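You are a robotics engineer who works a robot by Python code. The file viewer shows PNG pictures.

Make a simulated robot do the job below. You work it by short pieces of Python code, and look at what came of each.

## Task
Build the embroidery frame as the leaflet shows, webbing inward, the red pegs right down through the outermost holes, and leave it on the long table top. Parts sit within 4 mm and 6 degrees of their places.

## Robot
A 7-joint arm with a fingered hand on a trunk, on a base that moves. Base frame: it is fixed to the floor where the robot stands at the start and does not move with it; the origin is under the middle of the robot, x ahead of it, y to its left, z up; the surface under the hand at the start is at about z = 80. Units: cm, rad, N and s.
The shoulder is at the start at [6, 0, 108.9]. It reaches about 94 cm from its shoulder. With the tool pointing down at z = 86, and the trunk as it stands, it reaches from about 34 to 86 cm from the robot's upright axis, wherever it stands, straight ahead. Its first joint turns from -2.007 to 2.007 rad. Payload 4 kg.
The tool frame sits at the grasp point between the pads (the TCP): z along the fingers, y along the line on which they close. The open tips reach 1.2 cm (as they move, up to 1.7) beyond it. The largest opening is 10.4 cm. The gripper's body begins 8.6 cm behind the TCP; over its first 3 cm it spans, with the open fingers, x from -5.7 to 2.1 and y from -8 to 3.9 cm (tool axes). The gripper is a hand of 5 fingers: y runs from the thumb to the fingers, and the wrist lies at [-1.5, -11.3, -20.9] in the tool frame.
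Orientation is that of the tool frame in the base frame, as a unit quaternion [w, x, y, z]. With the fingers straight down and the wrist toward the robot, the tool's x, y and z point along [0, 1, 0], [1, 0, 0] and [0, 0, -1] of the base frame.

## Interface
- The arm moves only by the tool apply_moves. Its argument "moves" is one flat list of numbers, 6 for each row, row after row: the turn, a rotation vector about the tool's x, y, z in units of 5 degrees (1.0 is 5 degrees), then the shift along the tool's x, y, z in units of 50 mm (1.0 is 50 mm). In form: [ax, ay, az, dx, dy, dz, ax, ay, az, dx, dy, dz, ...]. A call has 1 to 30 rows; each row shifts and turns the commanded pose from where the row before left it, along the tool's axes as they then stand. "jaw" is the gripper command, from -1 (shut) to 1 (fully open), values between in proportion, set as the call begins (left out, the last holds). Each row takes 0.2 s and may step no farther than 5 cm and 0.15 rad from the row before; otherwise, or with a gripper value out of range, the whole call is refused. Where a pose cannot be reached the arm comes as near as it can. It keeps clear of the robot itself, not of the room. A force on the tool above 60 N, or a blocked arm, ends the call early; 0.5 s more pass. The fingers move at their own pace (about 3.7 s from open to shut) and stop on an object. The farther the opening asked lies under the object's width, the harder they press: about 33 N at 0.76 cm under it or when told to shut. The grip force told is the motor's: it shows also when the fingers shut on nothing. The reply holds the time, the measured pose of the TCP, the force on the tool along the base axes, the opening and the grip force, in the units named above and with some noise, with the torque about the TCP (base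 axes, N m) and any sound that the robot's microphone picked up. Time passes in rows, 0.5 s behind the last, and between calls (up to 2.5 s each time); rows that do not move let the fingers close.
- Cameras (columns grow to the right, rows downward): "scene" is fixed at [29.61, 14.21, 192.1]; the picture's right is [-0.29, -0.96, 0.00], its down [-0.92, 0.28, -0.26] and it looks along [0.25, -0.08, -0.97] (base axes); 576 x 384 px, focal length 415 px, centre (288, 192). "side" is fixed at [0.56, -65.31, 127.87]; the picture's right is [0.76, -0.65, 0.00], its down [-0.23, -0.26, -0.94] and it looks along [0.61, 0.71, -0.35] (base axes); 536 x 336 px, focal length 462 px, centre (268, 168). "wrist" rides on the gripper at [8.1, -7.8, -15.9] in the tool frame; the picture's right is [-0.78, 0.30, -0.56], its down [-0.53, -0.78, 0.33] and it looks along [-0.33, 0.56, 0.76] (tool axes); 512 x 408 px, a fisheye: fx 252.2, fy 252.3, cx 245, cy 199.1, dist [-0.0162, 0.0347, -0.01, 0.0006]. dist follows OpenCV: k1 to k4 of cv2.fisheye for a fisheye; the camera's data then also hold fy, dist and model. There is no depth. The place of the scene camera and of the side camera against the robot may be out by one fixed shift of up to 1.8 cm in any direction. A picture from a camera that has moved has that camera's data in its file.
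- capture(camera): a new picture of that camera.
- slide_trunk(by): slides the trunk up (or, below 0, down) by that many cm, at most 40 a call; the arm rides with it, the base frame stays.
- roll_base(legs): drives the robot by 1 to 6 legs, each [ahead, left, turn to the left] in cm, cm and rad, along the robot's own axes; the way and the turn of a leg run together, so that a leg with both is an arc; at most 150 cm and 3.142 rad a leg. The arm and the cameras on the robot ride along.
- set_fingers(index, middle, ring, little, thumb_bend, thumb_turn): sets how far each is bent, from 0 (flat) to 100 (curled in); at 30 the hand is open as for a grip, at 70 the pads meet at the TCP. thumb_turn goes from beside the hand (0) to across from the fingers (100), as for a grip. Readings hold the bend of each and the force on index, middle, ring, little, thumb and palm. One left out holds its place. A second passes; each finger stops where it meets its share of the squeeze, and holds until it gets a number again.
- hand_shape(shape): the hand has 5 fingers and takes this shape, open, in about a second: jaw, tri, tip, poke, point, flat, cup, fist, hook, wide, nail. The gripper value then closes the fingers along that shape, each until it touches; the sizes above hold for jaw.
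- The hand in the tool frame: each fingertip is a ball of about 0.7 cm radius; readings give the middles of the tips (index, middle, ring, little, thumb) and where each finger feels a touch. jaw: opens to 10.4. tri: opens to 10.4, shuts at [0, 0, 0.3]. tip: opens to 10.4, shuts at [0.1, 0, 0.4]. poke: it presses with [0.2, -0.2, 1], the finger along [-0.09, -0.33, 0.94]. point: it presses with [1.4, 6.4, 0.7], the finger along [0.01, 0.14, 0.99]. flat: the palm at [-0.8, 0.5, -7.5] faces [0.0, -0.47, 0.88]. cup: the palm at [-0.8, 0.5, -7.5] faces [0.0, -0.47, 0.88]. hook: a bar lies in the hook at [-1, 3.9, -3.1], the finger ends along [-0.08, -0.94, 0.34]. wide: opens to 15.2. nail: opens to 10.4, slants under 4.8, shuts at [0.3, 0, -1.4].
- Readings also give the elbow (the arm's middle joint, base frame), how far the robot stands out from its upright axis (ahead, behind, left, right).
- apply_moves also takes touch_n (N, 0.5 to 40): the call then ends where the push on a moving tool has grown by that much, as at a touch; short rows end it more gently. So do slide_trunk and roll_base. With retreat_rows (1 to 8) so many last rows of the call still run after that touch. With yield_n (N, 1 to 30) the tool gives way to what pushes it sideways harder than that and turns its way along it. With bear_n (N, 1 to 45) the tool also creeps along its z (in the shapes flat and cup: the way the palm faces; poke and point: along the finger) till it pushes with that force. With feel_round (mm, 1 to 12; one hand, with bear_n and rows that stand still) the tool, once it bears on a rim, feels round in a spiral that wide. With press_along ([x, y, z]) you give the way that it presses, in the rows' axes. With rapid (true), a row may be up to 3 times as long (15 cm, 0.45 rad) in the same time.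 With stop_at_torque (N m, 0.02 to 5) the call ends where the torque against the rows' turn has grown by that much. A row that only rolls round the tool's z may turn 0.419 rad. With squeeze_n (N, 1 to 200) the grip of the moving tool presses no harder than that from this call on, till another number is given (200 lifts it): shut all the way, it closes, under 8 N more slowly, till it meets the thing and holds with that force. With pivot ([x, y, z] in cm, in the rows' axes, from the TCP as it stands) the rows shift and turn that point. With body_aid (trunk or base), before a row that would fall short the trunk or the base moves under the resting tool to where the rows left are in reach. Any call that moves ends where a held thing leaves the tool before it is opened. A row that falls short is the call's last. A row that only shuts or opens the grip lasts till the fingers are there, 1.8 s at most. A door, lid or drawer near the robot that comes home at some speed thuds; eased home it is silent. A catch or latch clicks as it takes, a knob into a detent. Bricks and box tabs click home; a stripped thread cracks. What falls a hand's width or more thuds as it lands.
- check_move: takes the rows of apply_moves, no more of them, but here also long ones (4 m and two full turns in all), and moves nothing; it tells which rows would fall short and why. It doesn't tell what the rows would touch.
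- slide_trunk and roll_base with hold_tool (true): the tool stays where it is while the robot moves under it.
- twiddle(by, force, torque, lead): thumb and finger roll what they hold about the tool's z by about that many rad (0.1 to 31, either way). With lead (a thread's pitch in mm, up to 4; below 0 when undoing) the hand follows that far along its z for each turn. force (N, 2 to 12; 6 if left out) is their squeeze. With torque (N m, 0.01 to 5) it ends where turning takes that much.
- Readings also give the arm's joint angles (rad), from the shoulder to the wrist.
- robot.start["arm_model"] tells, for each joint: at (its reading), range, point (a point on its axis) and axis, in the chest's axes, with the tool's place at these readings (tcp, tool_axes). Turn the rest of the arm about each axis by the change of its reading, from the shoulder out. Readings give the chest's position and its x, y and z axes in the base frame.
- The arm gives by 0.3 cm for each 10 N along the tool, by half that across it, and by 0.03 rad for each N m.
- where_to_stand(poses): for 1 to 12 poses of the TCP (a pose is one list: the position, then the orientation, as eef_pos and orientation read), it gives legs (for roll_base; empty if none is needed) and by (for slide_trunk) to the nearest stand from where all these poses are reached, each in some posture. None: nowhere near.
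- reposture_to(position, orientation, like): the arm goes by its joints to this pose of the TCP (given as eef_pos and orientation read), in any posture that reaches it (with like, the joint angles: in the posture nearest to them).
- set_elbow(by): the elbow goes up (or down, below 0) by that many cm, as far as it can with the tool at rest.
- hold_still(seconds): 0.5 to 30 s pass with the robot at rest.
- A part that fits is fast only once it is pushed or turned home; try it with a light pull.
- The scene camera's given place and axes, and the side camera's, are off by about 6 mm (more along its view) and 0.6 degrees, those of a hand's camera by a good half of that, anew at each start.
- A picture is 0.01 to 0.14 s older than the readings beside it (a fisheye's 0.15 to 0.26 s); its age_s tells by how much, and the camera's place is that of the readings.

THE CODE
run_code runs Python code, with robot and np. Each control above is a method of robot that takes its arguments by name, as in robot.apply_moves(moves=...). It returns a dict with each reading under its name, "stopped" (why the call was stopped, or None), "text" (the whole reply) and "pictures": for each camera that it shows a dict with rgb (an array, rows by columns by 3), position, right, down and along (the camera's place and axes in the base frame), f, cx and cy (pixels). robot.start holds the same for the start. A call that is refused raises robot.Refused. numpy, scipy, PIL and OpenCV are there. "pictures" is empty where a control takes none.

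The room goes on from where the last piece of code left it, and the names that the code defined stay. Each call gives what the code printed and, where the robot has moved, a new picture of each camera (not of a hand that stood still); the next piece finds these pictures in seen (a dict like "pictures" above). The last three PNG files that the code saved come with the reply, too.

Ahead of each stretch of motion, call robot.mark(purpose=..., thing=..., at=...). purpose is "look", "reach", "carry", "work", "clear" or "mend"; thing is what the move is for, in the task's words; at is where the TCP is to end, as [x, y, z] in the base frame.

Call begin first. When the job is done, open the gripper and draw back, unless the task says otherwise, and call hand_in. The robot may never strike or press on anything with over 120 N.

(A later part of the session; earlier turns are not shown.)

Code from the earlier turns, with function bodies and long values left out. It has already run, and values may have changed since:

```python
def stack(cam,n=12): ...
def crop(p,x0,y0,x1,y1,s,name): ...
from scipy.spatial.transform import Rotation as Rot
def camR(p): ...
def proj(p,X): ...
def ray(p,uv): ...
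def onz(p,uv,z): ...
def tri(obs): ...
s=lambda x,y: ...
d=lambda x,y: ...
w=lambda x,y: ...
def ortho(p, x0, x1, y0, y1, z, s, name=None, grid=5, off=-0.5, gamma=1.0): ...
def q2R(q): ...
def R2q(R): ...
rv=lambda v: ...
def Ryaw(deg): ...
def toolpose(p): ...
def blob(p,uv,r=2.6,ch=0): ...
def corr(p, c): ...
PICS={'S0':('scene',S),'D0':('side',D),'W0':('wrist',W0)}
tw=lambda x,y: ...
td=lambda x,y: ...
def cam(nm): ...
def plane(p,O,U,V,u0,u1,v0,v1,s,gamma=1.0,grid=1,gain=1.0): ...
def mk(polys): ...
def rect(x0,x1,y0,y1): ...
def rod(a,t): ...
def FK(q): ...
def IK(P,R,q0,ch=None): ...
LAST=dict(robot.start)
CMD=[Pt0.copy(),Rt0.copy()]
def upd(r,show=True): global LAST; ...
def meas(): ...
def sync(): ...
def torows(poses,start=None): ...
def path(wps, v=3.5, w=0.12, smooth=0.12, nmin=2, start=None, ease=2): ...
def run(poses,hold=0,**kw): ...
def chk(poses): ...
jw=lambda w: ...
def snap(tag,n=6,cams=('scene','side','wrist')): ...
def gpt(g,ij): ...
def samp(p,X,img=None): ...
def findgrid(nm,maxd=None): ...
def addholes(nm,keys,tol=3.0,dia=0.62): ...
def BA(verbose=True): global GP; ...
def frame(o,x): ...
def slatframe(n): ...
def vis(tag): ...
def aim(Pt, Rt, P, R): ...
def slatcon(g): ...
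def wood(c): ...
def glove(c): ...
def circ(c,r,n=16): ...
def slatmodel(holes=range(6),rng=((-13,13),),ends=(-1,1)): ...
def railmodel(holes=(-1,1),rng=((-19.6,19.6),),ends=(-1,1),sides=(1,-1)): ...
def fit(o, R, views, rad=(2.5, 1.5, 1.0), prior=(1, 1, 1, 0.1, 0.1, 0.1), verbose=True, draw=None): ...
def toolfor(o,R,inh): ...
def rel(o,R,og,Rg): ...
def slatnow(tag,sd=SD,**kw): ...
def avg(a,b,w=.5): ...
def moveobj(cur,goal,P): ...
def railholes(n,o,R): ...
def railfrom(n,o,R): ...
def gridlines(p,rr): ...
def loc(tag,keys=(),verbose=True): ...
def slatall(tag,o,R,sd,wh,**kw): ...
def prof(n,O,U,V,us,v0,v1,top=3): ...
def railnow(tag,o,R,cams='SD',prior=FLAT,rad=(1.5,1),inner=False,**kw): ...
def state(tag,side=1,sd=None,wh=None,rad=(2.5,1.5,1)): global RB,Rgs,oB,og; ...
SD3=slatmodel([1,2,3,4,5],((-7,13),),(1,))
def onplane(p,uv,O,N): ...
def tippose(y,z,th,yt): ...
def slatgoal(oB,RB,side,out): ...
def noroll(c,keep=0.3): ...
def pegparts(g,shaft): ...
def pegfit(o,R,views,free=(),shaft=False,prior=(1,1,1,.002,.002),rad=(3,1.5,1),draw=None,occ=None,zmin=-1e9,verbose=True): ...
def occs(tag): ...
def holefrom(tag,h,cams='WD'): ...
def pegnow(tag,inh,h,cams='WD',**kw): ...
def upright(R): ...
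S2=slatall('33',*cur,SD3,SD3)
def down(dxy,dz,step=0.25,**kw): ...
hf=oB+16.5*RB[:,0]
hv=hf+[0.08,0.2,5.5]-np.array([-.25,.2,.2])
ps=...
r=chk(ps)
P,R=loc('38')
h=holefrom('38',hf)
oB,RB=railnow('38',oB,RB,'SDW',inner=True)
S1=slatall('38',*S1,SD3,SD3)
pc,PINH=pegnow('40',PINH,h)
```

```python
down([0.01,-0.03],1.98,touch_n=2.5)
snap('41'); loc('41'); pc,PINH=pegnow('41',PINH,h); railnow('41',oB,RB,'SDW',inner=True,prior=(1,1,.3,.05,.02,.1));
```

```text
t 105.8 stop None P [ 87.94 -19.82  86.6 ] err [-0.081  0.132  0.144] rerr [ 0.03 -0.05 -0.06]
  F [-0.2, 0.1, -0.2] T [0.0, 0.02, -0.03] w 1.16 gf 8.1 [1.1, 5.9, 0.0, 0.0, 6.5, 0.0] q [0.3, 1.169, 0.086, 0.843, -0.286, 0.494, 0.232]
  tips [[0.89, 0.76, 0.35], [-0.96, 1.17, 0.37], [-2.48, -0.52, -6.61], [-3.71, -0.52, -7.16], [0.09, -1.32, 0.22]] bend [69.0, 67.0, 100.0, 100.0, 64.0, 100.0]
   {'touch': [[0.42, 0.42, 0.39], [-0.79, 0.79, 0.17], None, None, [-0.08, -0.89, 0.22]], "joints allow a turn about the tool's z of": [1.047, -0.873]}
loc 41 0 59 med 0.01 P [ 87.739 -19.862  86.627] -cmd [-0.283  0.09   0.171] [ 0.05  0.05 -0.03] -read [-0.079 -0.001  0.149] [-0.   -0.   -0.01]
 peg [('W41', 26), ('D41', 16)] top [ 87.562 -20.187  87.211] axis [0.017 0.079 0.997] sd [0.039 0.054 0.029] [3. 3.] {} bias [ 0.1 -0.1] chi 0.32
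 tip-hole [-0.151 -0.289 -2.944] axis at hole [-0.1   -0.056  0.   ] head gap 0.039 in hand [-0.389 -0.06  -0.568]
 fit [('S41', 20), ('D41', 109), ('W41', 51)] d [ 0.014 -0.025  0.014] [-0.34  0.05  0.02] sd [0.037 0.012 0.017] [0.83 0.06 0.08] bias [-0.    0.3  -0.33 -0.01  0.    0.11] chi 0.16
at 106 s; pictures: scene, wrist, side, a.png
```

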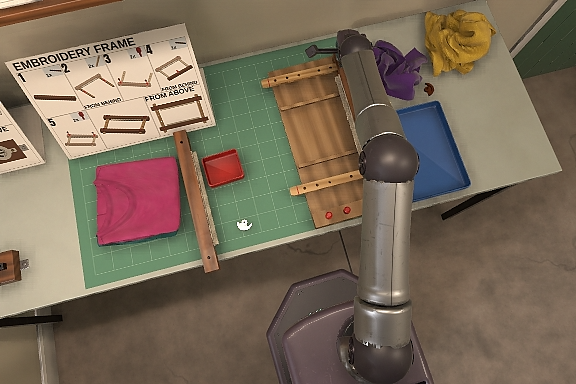

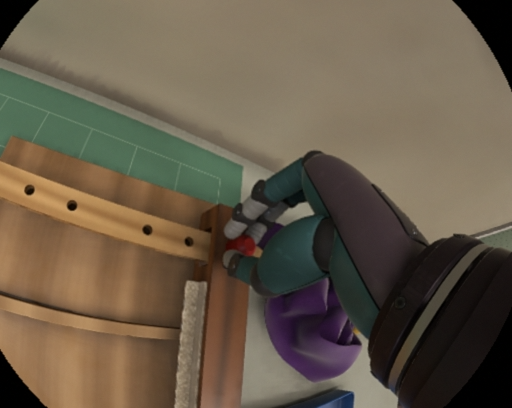

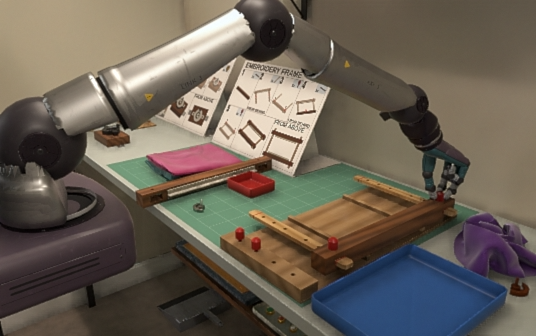

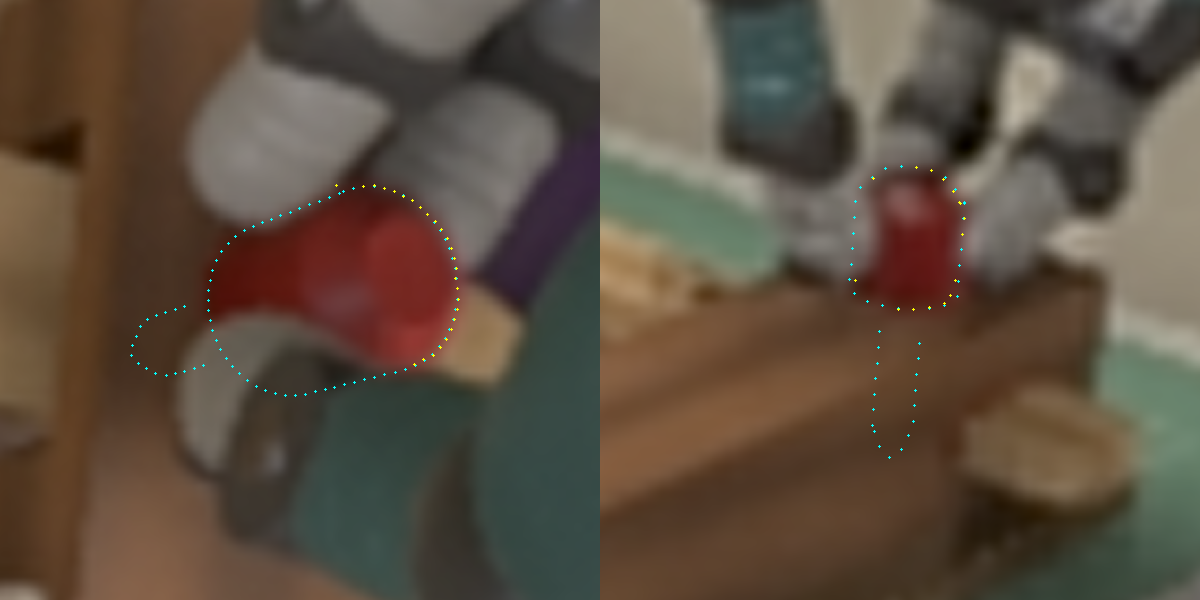

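```python
robot.mark(purpose='clear',thing='red peg',at=[87.7,-19.9,90.0])
run([(CMD[0]+[0,0,-0.02],CMD[1])],jaw=jw(3.0))
oB=np.array([71.16,-19.48,85.16]); RB=rv([0,0,np.radians(-2.6)])
tgt=oB+[0,0.03,-0.22]; Rg=Ryaw(90-2.6); OFF=np.array([-.2,.12,.25])
robot.mark(purpose='reach',thing='rail with slats',at=tgt.tolist())
ps=path([(CMD[0]+[0,0,4],CMD[1]),(tgt-OFF+[1,0,6],Rg),(tgt-OFF+[0,0,1.5],Rg)],v=2.5,w=0.13,smooth=0.1,ease=3)
r=chk(ps); assert 'every row' in r['text']
run(ps,hold=2,jaw=jw(4.8))
snap('42'); P,R=loc('42')
oB,RB=railnow('42',oB,RB,'SDW'); print(oB,np.degrees(Rot.from_matrix(RB).as_rotvec()))
og,Rgs=slatgoal(oB,RB,1,0); S1=slatall('42',*S1,SD3,SD3)
og,Rgs=slatgoal(oB,RB,-1,0); S2=slatall('42',*S2,SD3,SD3)
oA,RA=np.array([61.45,30.05,83.43]),rv([0,0,np.radians(179.2)])
for t in('42','41'): oA,RA=railnow(t,oA,RA,'SD',prior=(1,1,.1,.005,.002,.1),rad=(2,1.5,1)); print(oA,np.degrees(Rot.from_matrix(RA).as_euler('xyz')))
```

```text
t 107.0 stop None P [ 87.93 -19.82  86.58] err [-0.091  0.132  0.144] rerr [ 0.03 -0.05 -0.06]
  F [0.0, -1.0, -0.1] T [-0.02, -0.02, -0.01] w 3.08 gf 0.0 [0.1, 0.0, 0.0, 0.0, 0.0, 0.1] q [0.3, 1.169, 0.086, 0.843, -0.286, 0.494, 0.232]
  tips [[0.87, 2.17, 0.39], [-0.88, 2.22, 0.36], [-2.52, -0.67, -5.91], [-3.63, -0.95, -6.36], [0.03, -2.28, 0.28]] bend [59.0, 58.0, 98.0, 98.0, 58.0, 100.0]
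   {"joints allow a turn about the tool's z of": [1.047, -0.873]}
21 every row is in reach
fingertips at the last pose, as now bent (base frame): [[70.4, -17.3, 85.9], [72.2, -17.4, 85.9], [73.6, -20.3, 92.2], [74.7, -20.6, 92.7], [71.1, -21.8, 86.0]]
t 111.7 stop None P [ 71.23 -19.65  86.2 ] err [-0.13 -0.08  0.01] rerr [ 0.01  0.23 -0.04]
  F [0.9, 0.9, 0.7] T [0.01, -0.01, 0.01] w 4.76 gf 0.1 [0.1, 0.0, 0.0, 0.0, 0.0, 0.0] q [0.798, 1.358, 0.922, 0.759, -0.293, 1.457, -1.843]
  tips [[0.89, 3.11, 0.44], [-0.95, 3.11, 0.35], [-2.55, -0.75, -5.59], [-3.57, -0.95, -6.17], [-0.02, -3.13, 0.36]] bend [52.0, 51.0, 95.0, 97.0, 52.0, 100.0]
   {'mean force': [0.33, 0.09, -0.03], "joints allow a turn about the tool's z of": [4.363, -0.524]}
loc 42 0 303 med 0.08 P [ 71.164 -19.536  86.215] -cmd [-0.196  0.034  0.025] [ 0.23  0.2  -0.02] -read [0.031 0.151 0.011] [ 0.14  0.01 -0.04]
 fit [('S42', 95), ('D42', 110), ('W42', 73)] d [-0.032  0.019 -0.   ] [0. 0. 0.] sd [0.016 0.01  0.003] [0.03 0.01 0.03] bias [ 0.21  0.21 -0.77  0.09 -0.03 -0.02] chi 0.22
[ 71.129 -19.46   85.16 ] [ 0.001  0.002 -2.599]
  centre [-0.037  0.02  -0.107] rpy [-0.67  0.93 -0.36] lead tip [-0.035  0.109  0.12 ] tail [-0.039 -0.069 -0.335]
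 fit [('W42', 0), ('D42', 74), ('S42', 174)] d [-0.006 -0.043 -0.017] [-0.1  -0.02 -0.01] sd [0.021 0.021 0.027] [1.03 0.19 0.17] bias [ 0.    0.   -0.03  0.03  0.19  0.04] chi 0.24
  centre [-0.043 -0.024 -0.124] rpy [-0.77  0.91 -0.36] lead tip [-0.041  0.067  0.099] tail [-0.045 -0.114 -0.346]
  centre [-0.053 -0.025 -0.143] rpy [-0.77  1.04  0.45] lead tip [-0.05  -0.132  0.112] tail [-0.056  0.083 -0.398]
 fit [('W42', 181), ('D42', 173), ('S42', 181)] d [ 0.029  0.017 -0.034] [ 0.27 -0.12 -0.06] sd [0.009 0.004 0.007] [0.76 0.05 0.04] bias [0.12 0.2  0.01 0.13 0.11 0.04] chi 0.2
  centre [-0.025 -0.008 -0.178] rpy [-0.5   0.92  0.39] lead tip [-0.023 -0.102  0.046] tail [-0.027  0.085 -0.402]
 fit [('S42', 140), ('D42', 117)] d [-0.04  -0.099 -0.001] [-0.02 -0.01 -0.12] sd [0.024 0.016 0.019] [0.28 0.06 0.06] bias [ 0.02  0.05 -0.13  0.22] chi 0.25
[61.491 30.148 83.429] [ -0.023  -0.011 179.079]
 fit [('S41', 140), ('D41', 115)] d [-0.001 -0.001  0.001] [-0.03  0.   -0.  ] sd [0.024 0.016 0.019] [0.28 0.06 0.06] bias [ 0.02  0.04 -0.1   0.22] chi 0.23
[61.492 30.149 83.429] [ -0.052  -0.01  179.079]
at 112 s; pictures: scene, wrist, side
```

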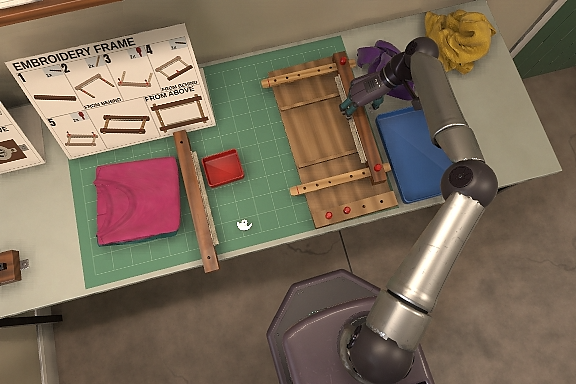

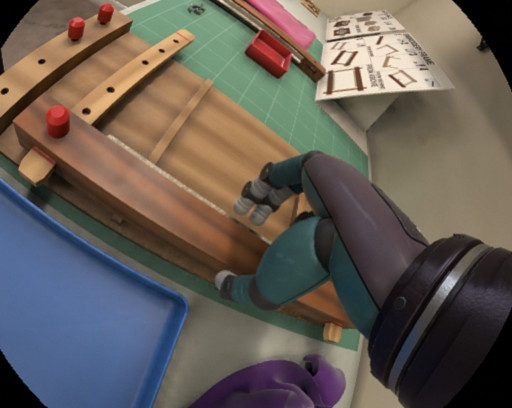

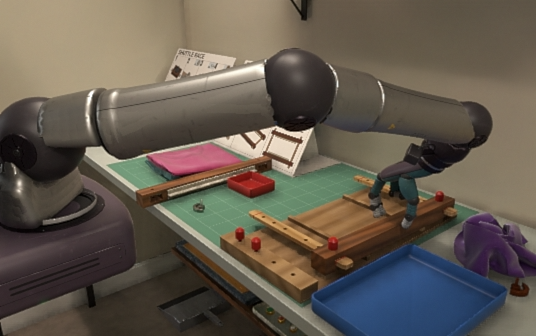

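```python
tgt=oB+[0.02,0.0,-0.22]
Pn,Rn=aim(tgt,Rg,P,R)
run(path([(Pn,CMD[1])],v=0.5,ease=0),hold=1,jaw=jw(4.2))
snap('43',cams=('wrist',)); P,R=loc('43'); print(tgt-P)
if abs(tgt[2]-P[2])<0.11 and abs(tgt[1]-P[1])<0.2:
    run([],hold=3,jaw=-1,squeeze_n=25)
    snap('44'); P,R=loc('44')
```

```text
t 113.2 stop None P [ 71.26 -19.51  85.02] err [-0.085 -0.017  0.106] rerr [ 0.01  0.23 -0.04]
  F [0.5, -0.6, 0.4] T [-0.01, 0.04, -0.04] w 4.21 gf 0.0 [0.0, 0.0, 0.1, 0.0, 0.1, 0.0] q [0.799, 1.374, 0.916, 0.768, -0.297, 1.435, -1.852]
  tips [[0.87, 2.75, 0.36], [-0.9, 2.79, 0.39], [-2.5, -0.73, -5.54], [-3.63, -0.82, -6.19], [-0.05, -2.93, 0.32]] bend [54.0, 54.0, 95.0, 96.0, 53.0, 100.0]
   {"joints allow a turn about the tool's z of": [4.538, -0.524]}
loc 43 0 251 med 0.08 P [ 71.033 -19.43   84.937] -cmd [-0.312  0.063  0.022] [ 0.14  0.17 -0.04] -read [ 0.005  0.014 -0.167] [-0.    0.07 -0.05]
[ 0.116 -0.029  0.003]
t 115.0 stop None P [ 71.1  -19.42  85.01] err [-0.245  0.073  0.096] rerr [0.01 0.23 0.08]
  F [-0.3, 1.4, 0.6] T [-0.01, 0.03, 0.03] w 3.15 gf 25.1 [11.4, 11.9, 0.0, 0.0, 22.8, 0.0] q [0.798, 1.374, 0.916, 0.768, -0.297, 1.435, -1.852]
  tips [[0.85, 2.41, 0.39], [-0.86, 2.43, 0.4], [-2.43, -0.6, -6.34], [-3.59, -0.76, -6.9], [0.09, -2.29, 0.32]] bend [57.0, 57.0, 100.0, 100.0, 57.0, 100.0]
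   {'mean force': [-0.01, 0.66, 0.21], 'touch': [[0.81, 2.0, 0.44], [-0.92, 1.98, 0.48], None, None, [0.04, -1.94, 0.27]], "joints allow a turn about the tool's z of": [4.538, -0.524]}
loc 44 0 253 med 0.08 P [ 71.061 -19.363  84.929] -cmd [-0.284  0.13   0.014] [0.12 0.21 0.03] -read [-0.101  0.166 -0.024] [ 0.01  0.06 -0.09]
at 115 s; pictures: scene, wrist, side
```

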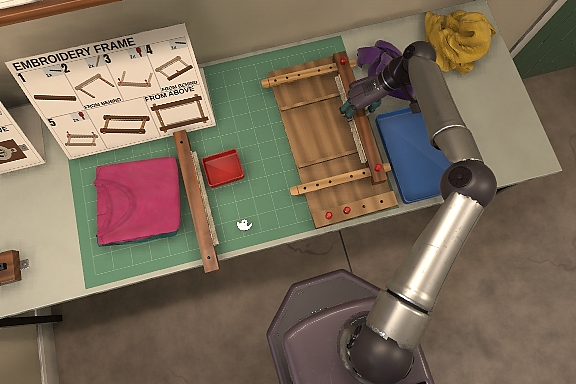

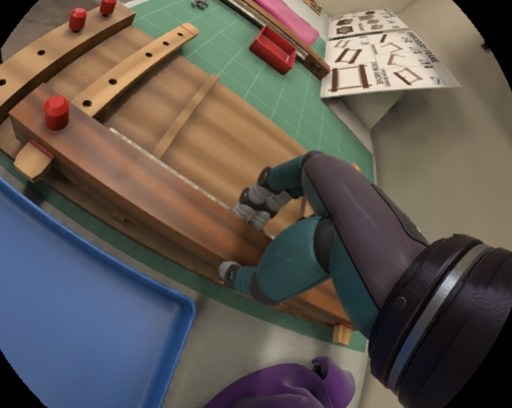

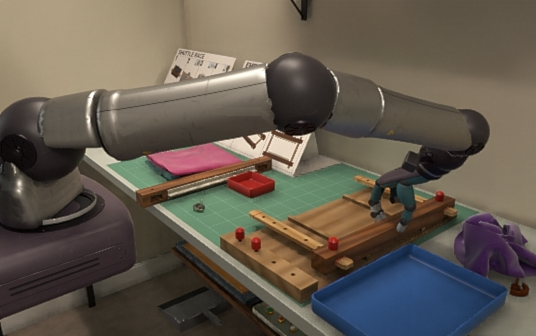

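```python
RA0=RA@rv([0,0,np.pi]); RA0=frame(oA,RA0[:,0]*[1,1,0])[1]
endB=oA-20*RA0[:,1]
robot.mark(purpose='carry',thing='rail with slats',at=(endB+[0,0,-.2]).tolist())
P,R=vis('44'); toin=lambda c,P,R:(R.T@(c[0]-P),R.T@c[1]); toout=lambda c,P,R:(P+R@c[0],R@c[1])
RMB=railmodel(holes=(),rng=((-19.6,-18.4),(-14.4,14.4),(18.4,19.6)))+[(np.array([u,1.8,0]),np.array([1.,0,0]),np.array([0,1.,0]),2) for u in np.arange(-13,13,.5)]
RMS=railmodel(holes=())
SDU=slatmodel([1,2,3,4,5],((-7,13),),(1,))
UIN=[toin(c,P,R) for c in ((oB,RB),S2,S1)]
def unow(tag,sd=None,rad=(3.5,2.5,1.5,1),pr=.05):
    global UIN
    sd=sd or SDU; P,R=vis(tag); b,n,f_=[toout(c,P,R) for c in UIN]
    b2=fit(*b,{'W'+tag:RMB,'D'+tag:RMB,'S'+tag:RMS},prior=(.1,.1,.2,pr,pr,pr),rad=rad)
    n2=fit(*n,{c+tag:sd for c in 'WDS'},prior=(1,1,1,.01,.1,.1),rad=rad,draw='a.png'); f2=fit(*f_,{c+tag:sd for c in 'WDS'},prior=(1,1,1,.01,.1,.1),rad=rad,draw='b.png')
    UIN=[toin(c,P,R) for c in (b2,n2,f2)]
    print(' rail',b2[0],np.degrees(Rot.from_matrix(RA0.T@b2[1]).as_rotvec()))
    for nm,c,s_ in (('near',n2,-1),('far',f2,1)):
        m=oA+RA0@np.array([16.5*s_,-1.8,-1.29]); tip=c[0]+14*c[1][:,0]; a=RA0.T@c[1][:,0]
        print(' ',nm,'tip-mouth',RA0.T@(tip-m),'yaw %.2f pitch %.2f'%(np.degrees(-a[0]),np.degrees(a[2])),'rear',c[0]-14*c[1][:,0])
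    return b2,n2,f2
U=unow('44',rad=(1.5,1))
run(path([(CMD[0]+[0,0,6],CMD[1])],v=1.4,ease=3),hold=1)
snap('45'); loc('45'); U=unow('45')
```

```text
fit [('W44', 80), ('D44', 116), ('S44', 93)] d [ 0.007  0.009 -0.048] [-0.43  0.11  0.1 ] sd [0.022 0.012 0.018] [0.72 0.06 0.05] bias [ 0.    0.24 -0.    0.11  0.    0.28] chi 0.34
 fit [('W44', 181), ('D44', 172), ('S44', 181)] d [-0.035  0.004  0.013] [0.01 0.01 0.  ] sd [0.009 0.004 0.007] [0.49 0.05 0.04] bias [0.13 0.2  0.02 0.13 0.15 0.04] chi 0.22
 fit [('W44', 4), ('D44', 69), ('S44', 176)] d [-0.031  0.003 -0.004] [-0.04 -0.06  0.02] sd [0.022 0.021 0.025] [0.56 0.17 0.17] bias [ 0.   -0.03  0.04  0.02  0.19  0.05] chi 0.25
 rail [ 71.136 -19.451  85.111] [-0.428  0.121 -1.581]
  near tip-mouth [ 11.051 -23.235   1.35 ] yaw -1.29 pitch -0.93 rear [ 54.56  -22.77   83.942]
  far tip-mouth [ 11.233 -24.22    1.404] yaw -2.03 pitch -0.86 rear [ 87.361 -24.272  83.962]
t 117.1 stop None P [ 71.31 -19.4   90.88] err [-0.035  0.093 -0.034] rerr [-0.11  0.23 -0.04]
  F [0.4, 0.1, -4.2] T [-0.05, 0.02, 0.0] w 3.14 gf 24.8 [11.4, 11.5, 0.0, 0.0, 22.7, 0.0] q [0.81, 1.293, 0.97, 0.773, -0.298, 1.508, -1.791]
  tips [[0.85, 2.41, 0.39], [-0.86, 2.43, 0.4], [-2.48, -0.44, -6.53], [-3.7, -0.65, -6.98], [-0.05, -2.36, 0.28]] bend [57.0, 57.0, 100.0, 100.0, 57.0, 100.0]
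   {'touch': [[0.83, 2.02, 0.35], [-0.86, 1.98, 0.39], None, None, [0.06, -1.87, 0.29]], "joints allow a turn about the tool's z of": [4.363, -0.524]}
loc 45 0 378 med 0.09 P [ 71.091 -19.259  90.857] -cmd [-0.254  0.234 -0.057] [ 0.17  0.14 -0.07] -read [ 0.028  0.167 -0.123] [ 0.04 -0.04 -0.03]
 fit [('W45', 80), ('D45', 114), ('S45', 72)] d [ 0.104 -0.035  0.08 ] [-0.34 -0.34 -0.2 ] sd [0.022 0.012 0.016] [0.69 0.06 0.05] bias [-0.    0.14  0.    0.06  0.    0.12] chi 0.23
 fit [('W45', 181), ('D45', 172), ('S45', 171)] d [-0.002 -0.108 -0.101] [ 0.33  0.45 -0.29] sd [0.009 0.004 0.007] [0.58 0.05 0.04] bias [ 0.12  0.1  -0.04  0.2  -0.07  0.13] chi 0.29
 fit [('W45', 2), ('D45', 78), ('S45', 157)] d [-0.076 -0.114  0.112] [-0.07  0.45 -0.15] sd [0.022 0.022 0.027] [0.56 0.17 0.17] bias [-0.   -0.09 -0.03 -0.1   0.16  0.04] chi 0.31
 rail [ 71.268 -19.386  91.12 ] [-0.718 -0.285 -1.887]
  near tip-mouth [ 11.305 -23.111   7.075] yaw -1.69 pitch -1.31 rear [ 54.624 -22.638  89.856]
  far tip-mouth [ 11.453 -24.227   7.382] yaw -2.29 pitch -1.25 rear [ 87.455 -24.273  90.129]
at 117 s; pictures: scene, wrist, side, b.png
```

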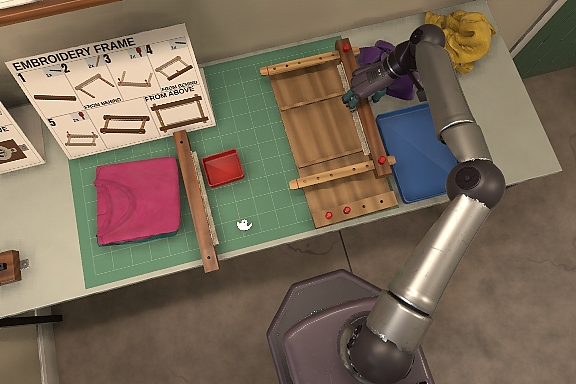

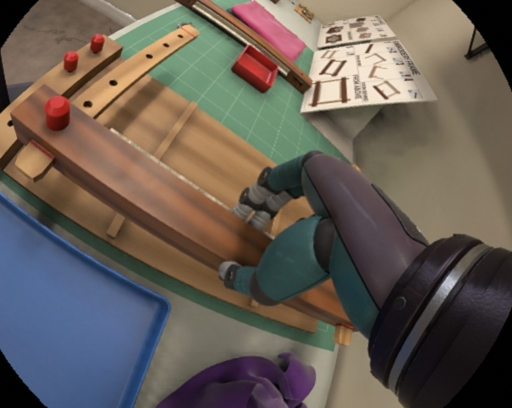

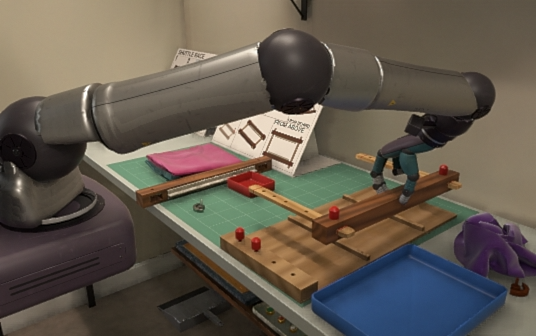

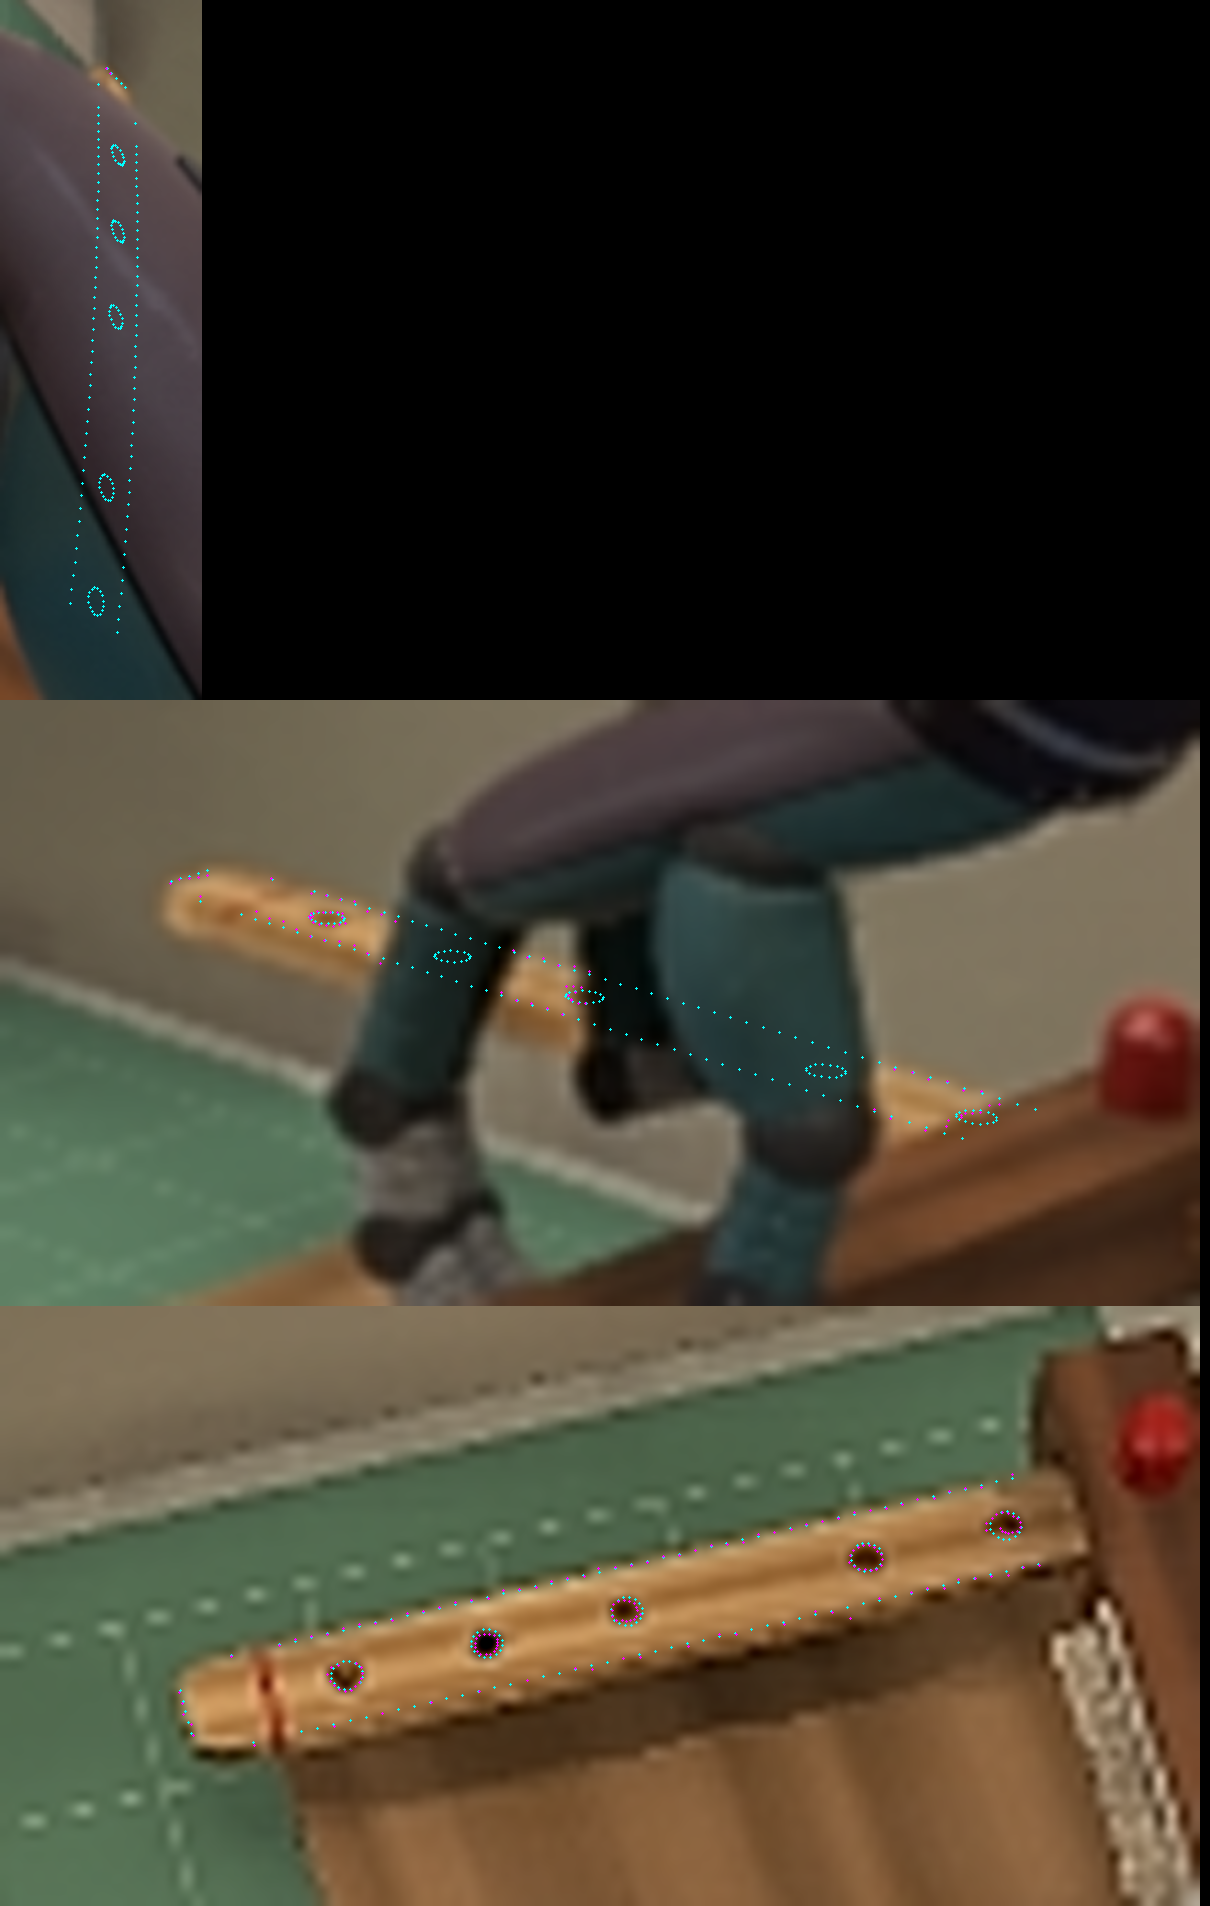

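```python
def uframe(U):
    b,n,f_=U; tn=n[0]+14*n[1][:,0]; tf=f_[0]+14*f_[1][:,0]; y=n[1][:,0]+f_[1][:,0]; y/=np.linalg.norm(y); z=np.cross(tf-tn,y); z/=np.linalg.norm(z)
    return (tn+tf)/2,np.array([np.cross(y,z),y,z]).T
def ugoal(depth,dz,pitch): return oA+RA0@np.array([0,-1.8+depth,-1.29+dz]),RA0@rv([np.radians(pitch),0,0])
P,R=vis('45'); Pn,Rn=moveobj(uframe(U),ugoal(-0.6,0.8,-3.4),P); print(Pn)
z0=CMD[0][2]
ps=path([((63.5,-8,z0),CMD[1]),((Pn[0],Pn[1],z0),Rn),(Pn,Rn)],v=1.9,smooth=0.09,ease=4)
r=chk(ps); assert 'every row' in r['text']
run(ps,hold=1)
snap('46'); loc('46'); U=unow('46')
print(railnow('46',oA,RA,'SDW',inner=True,prior=(1,1,.1,.005,.002,.1),rad=(2,1.5,1),draw='c.png'))
```

```text
[61.174  3.794 85.367]
21 every row is in reach
fingertips at the last pose, as now bent (base frame): [[60.2, 6.3, 84.9], [61.9, 6.2, 84.9], [63.5, 3.6, 91.9], [64.7, 3.5, 92.4], [60.9, 1.4, 85.2]]
t 121.7 stop None P [61.04  4.05 85.43] err [-0.134  0.256  0.063] rerr [ 0.05 -0.1  -0.28]
  F [-0.2, -1.1, -2.1] T [-0.01, -0.03, 0.04] w 3.05 gf 25.3 [11.2, 12.0, 0.1, 0.0, 23.0, 0.0] q [0.782, 1.07, 0.96, 1.641, -0.276, 0.813, -1.491]
  tips [[1.01, 2.3, 0.31], [-0.8, 2.38, 0.42], [-2.53, -0.51, -6.63], [-3.7, -0.65, -6.98], [-0.05, -2.36, 0.28]] bend [57.0, 57.0, 100.0, 100.0, 57.0, 100.0]
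   {'touch': [[0.99, 1.93, 0.4], [-0.83, 2.01, 0.45], None, None, [0.0, -1.89, 0.31]], "joints allow a turn about the tool's z of": [1.92, -2.269]}
loc 46 0 198 med 0.08 P [60.883  4.15  85.466] -cmd [-0.291  0.356  0.099] [ 0.03 -0.05 -0.31] -read [ 0.004  0.129 -0.089] [0.07 0.06 0.01]
 fit [('W46', 75), ('D46', 116), ('S46', 88)] d [-0.176 -0.05  -0.01 ] [0.74 0.93 0.58] sd [0.028 0.013 0.019] [0.86 0.08 0.05] bias [ 0.   -0.02  0.    0.06  0.    0.07] chi 0.31
 fit [('W46', 179), ('D46', 162), ('S46', 181)] d [-0.207  0.26   0.256] [ 0.63 -0.22  0.63] sd [0.01  0.004 0.008] [0.78 0.05 0.04] bias [ 0.12  0.16 -0.09  0.18  0.1   0.09] chi 0.34
 fit [('W46', 1), ('D46', 74), ('S46', 179)] d [ 0.065  0.3   -0.301] [ 0.04 -0.36  0.33] sd [0.026 0.017 0.021] [0.57 0.24 0.17] bias [-0.   -0.1  -0.06  0.03  0.14  0.03] chi 0.38
 rail [60.889  3.992 85.725] [-2.222  0.99   0.411]
  near tip-mouth [-0.433 -0.621  1.169] yaw 0.69 pitch -3.34 rear [44.411  0.048 84.942]
  far tip-mouth [-0.231 -0.483  0.738] yaw -0.21 pitch -3.14 rear [77.172 -0.347 84.41 ]
 fit [('S46', 140), ('D46', 87), ('W46', 195)] d [-0.011 -0.012 -0.016] [-0.08 -0.03  0.02] sd [0.016 0.015 0.01 ] [0.29 0.04 0.06] bias [ 0.01  0.03 -0.09  0.23  0.01  0.13] chi 0.25
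(array([61.504, 30.161, 83.413]), array([[-1.   , -0.016,  0.001],
       [ 0.016, -1.   , -0.002],
       [ 0.001, -0.002,  1.   ]]))
at 122 s; pictures: scene, wrist, side, c.png
```

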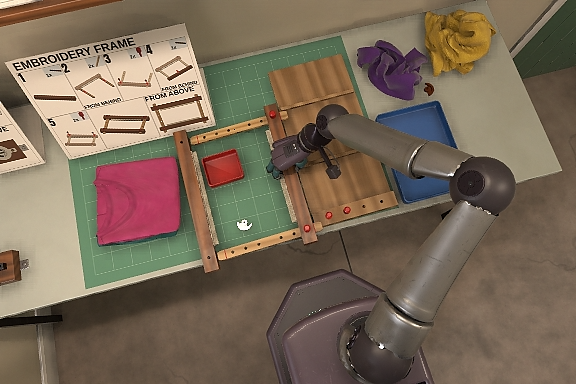

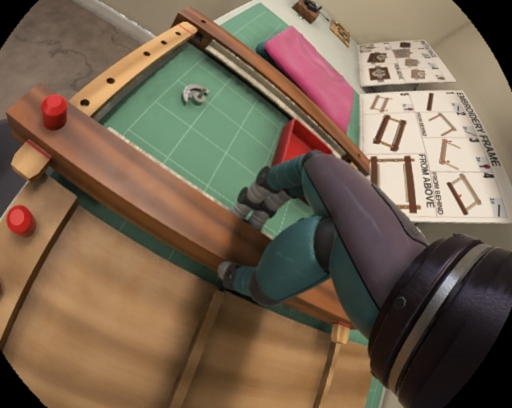

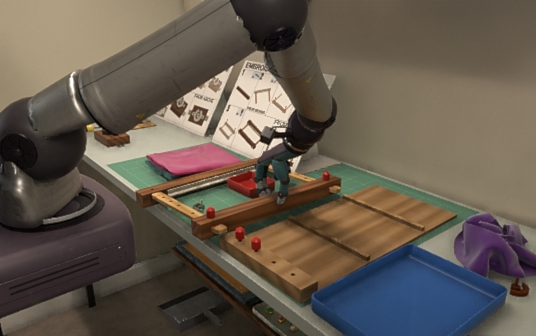

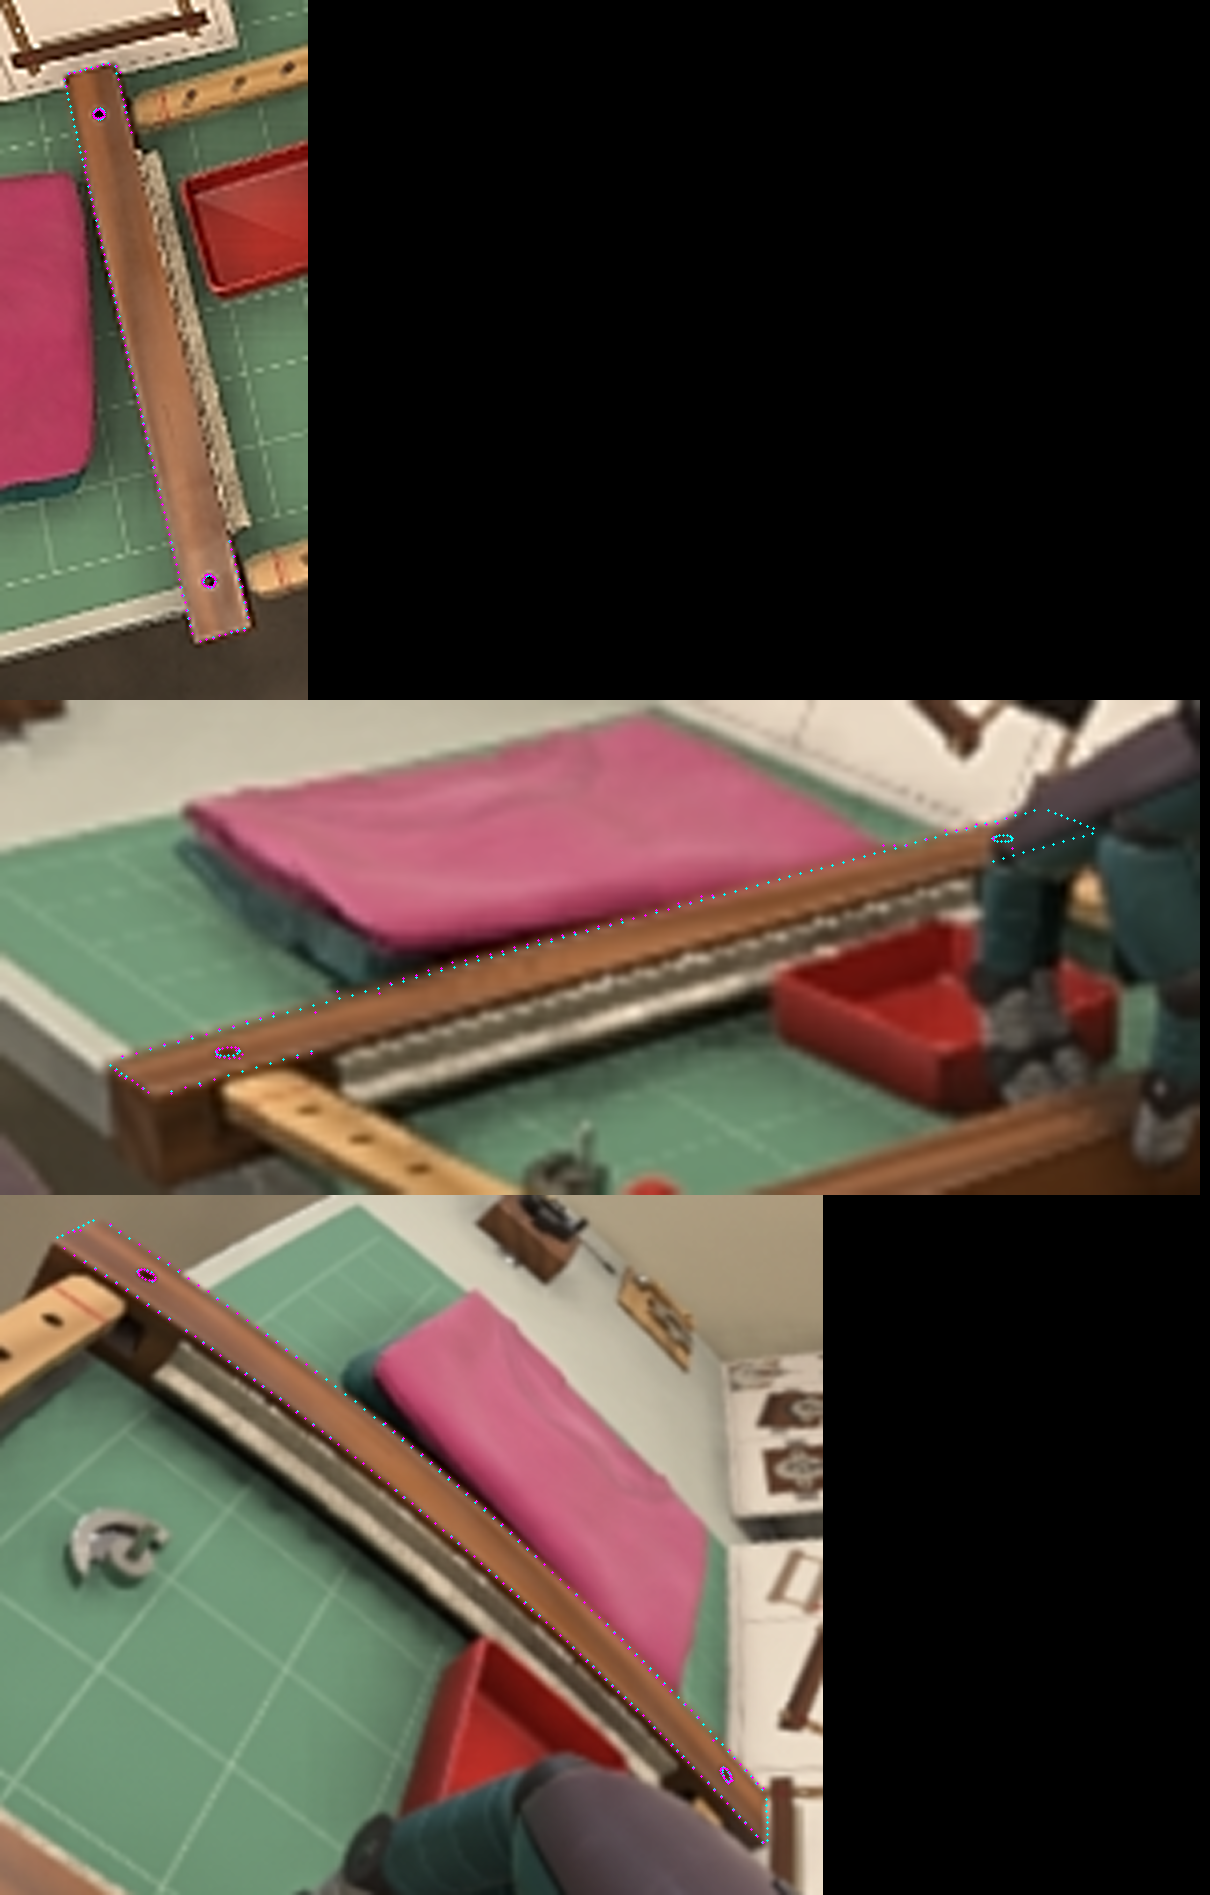

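```python
oA=np.array([61.5,30.155,83.42])
P,R=vis('46'); run(path([moveobj(uframe(U),ugoal(-0.35,-0.02,-3.4),P)],v=0.3,ease=1),hold=1)
snap('47'); loc('47'); U=unow('47')
crop(PICS['W47'][1],140,0,240,70,10,'c.png')
```

```text
t 123.4 stop None P [61.19  4.21 84.58] err [-0.214  0.206  0.13 ] rerr [-0.01  0.3   0.04]
  F [0.6, 0.0, -3.6] T [-0.03, -0.01, -0.03] w 2.99 gf 25.1 [11.7, 11.7, 0.1, 0.0, 23.1, 0.1] q [0.768, 1.087, 0.946, 1.635, -0.288, 0.791, -1.494]
  tips [[1.01, 2.3, 0.31], [-0.8, 2.38, 0.42], [-2.53, -0.51, -6.63], [-3.7, -0.65, -6.98], [0.08, -2.37, 0.29]] bend [57.0, 57.0, 100.0, 100.0, 57.0, 100.0]
   {'touch': [[0.99, 1.89, 0.41], [-0.81, 1.97, 0.36], None, None, [0.14, -1.85, 0.32]], "joints allow a turn about the tool's z of": [1.92, -2.269]}
loc 47 0 191 med 0.07 P [61.153  4.278 84.466] -cmd [-0.25   0.274  0.016] [-0.04  0.3  -0.12] -read [ 0.072  0.131 -0.163] [0.11 0.01 0.05]
 fit [('W47', 78), ('D47', 118), ('S47', 91)] d [-0.048  0.021 -0.043] [ 0.28 -0.08 -0.47] sd [0.026 0.011 0.017] [0.8  0.07 0.04] bias [-0.    0.08  0.   -0.04  0.    0.09] chi 0.21
 fit [('W47', 181), ('D47', 163), ('S47', 181)] d [ 0.189 -0.007 -0.024] [-0.12 -0.04 -0.35] sd [0.01  0.004 0.008] [0.5  0.05 0.04] bias [ 0.09  0.26 -0.15  0.17  0.04  0.09] chi 0.28
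 fit [('W47', 0), ('D47', 74), ('S47', 181)] d [-0.002 -0.072 -0.085] [ 0.02  0.04 -0.01] sd [0.023 0.017 0.022] [0.56 0.31 0.18] bias [ 0.    0.   -0.1   0.04  0.16  0.06] chi 0.26
 rail [61.109  4.14  84.682] [-2.174  0.506 -0.079]
  near tip-mouth [-0.063 -0.311 -0.057] yaw 0.31 pitch -3.54 rear [44.608  0.365 83.802]
  far tip-mouth [ 0.127 -0.378 -0.33 ] yaw -0.25 pitch -3.41 rear [77.52  -0.234 83.467]
at 123 s; pictures: scene, wrist, side, c.png
```

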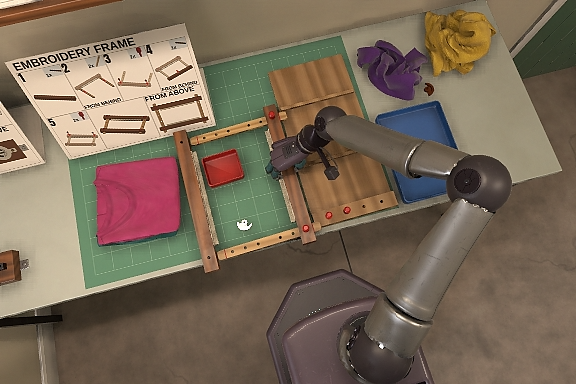

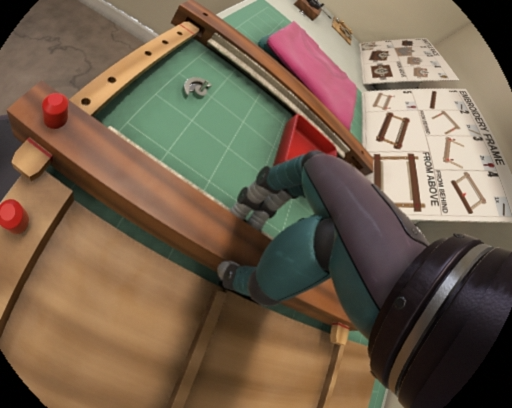

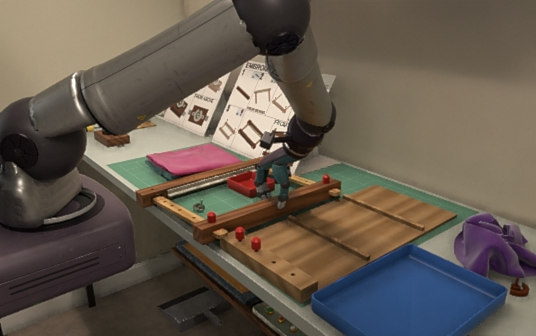

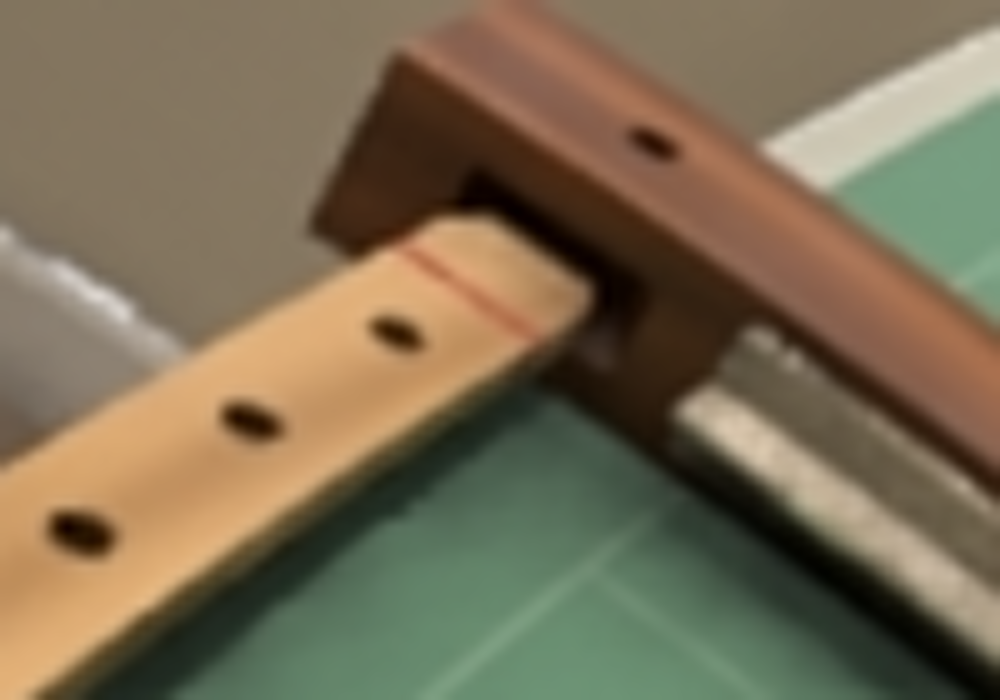

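```python
robot.mark(purpose='work',thing='slats into the second rail',at=(endB+[0,0,-.2]).tolist())
P,R=vis('47'); run(path([moveobj(uframe(U),ugoal(0.15,-0.02,-3.3),P)],v=0.18,ease=0),hold=1)
SDV=slatmodel([1,2,3,4,5],((-7,11.3),),())
snap('48'); loc('48'); U=unow('48',SDV)
def railA(tag):
    o,R=railnow(tag,oA,RA,'SDW',inner=True,prior=(1,1,.1,.02,.01,.1),rad=(2.5,1.5,1)); return o,R
railA('48');
print(onz(cam('W47'),np.array([[74.,190],[48,172]]),82.67))
```

```text
t 124.4 stop None P [61.08  4.73 84.72] err [-0.277  0.238  0.17 ] rerr [-0.07  0.32 -0.06]
  F [0.5, -0.9, -4.4] T [-0.07, 0.01, 0.0] w 2.99 gf 24.9 [11.6, 11.7, 0.1, 0.0, 23.1, 0.0] q [0.766, 1.084, 0.949, 1.648, -0.286, 0.773, -1.492]
  tips [[1.01, 2.3, 0.31], [-0.8, 2.38, 0.42], [-2.53, -0.51, -6.63], [-3.7, -0.65, -6.98], [0.08, -2.37, 0.29]] bend [57.0, 57.0, 100.0, 100.0, 57.0, 100.0]
   {'touch': [[0.91, 1.88, 0.45], [-0.75, 1.95, 0.39], None, None, [0.07, -1.79, 0.28]], "joints allow a turn about the tool's z of": [1.92, -2.269]}
loc 48 0 194 med 0.06 P [61.107  4.739 84.52 ] -cmd [-0.251  0.247 -0.03 ] [ 0.06  0.2  -0.12] -read [ 0.037  0.109 -0.089] [0.17 0.08 0.  ]
 fit [('W48', 79), ('D48', 118), ('S48', 96)] d [-0.011 -0.03   0.071] [-0.23 -0.06 -0.06] sd [0.024 0.012 0.018] [0.76 0.07 0.05] bias [-0.    0.02  0.   -0.03  0.    0.03] chi 0.21
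 fit [('W48', 171), ('D48', 154), ('S48', 172)] d [ 0.021  0.005 -0.002] [0.22 0.04 0.01] sd [0.01  0.004 0.008] [0.57 0.05 0.04] bias [ 0.09  0.24 -0.1   0.19 -0.01  0.09] chi 0.26
 fit [('W48', 0), ('D48', 69), ('S48', 169)] d [0.011 0.04  0.09 ] [-0.02  0.15 -0.03] sd [0.025 0.017 0.023] [0.57 0.34 0.2 ] bias [ 0.   -0.   -0.21  0.08  0.15  0.06] chi 0.24
 rail [61.048  4.573 84.806] [-2.132 -0.135 -0.149]
  near tip-mouth [-0.098  0.181 -0.072] yaw 0.28 pitch -3.31 rear [44.566  0.852 83.677]
  far tip-mouth [0.065 0.108 0.057] yaw -0.32 pitch -3.28 rear [77.432  0.25  83.791]
 fit [('S48', 139), ('D48', 91), ('W48', 194)] d [0.002 0.01  0.017] [ 0.45  0.05 -0.04] sd [0.016 0.016 0.01 ] [0.84 0.04 0.06] bias [ 0.01  0.05 -0.12  0.25 -0.03  0.24] chi 0.27
[[48.469  1.632 82.67 ]
 [45.992  1.606 82.67 ]]
at 124 s; pictures: scene, wrist, side
```

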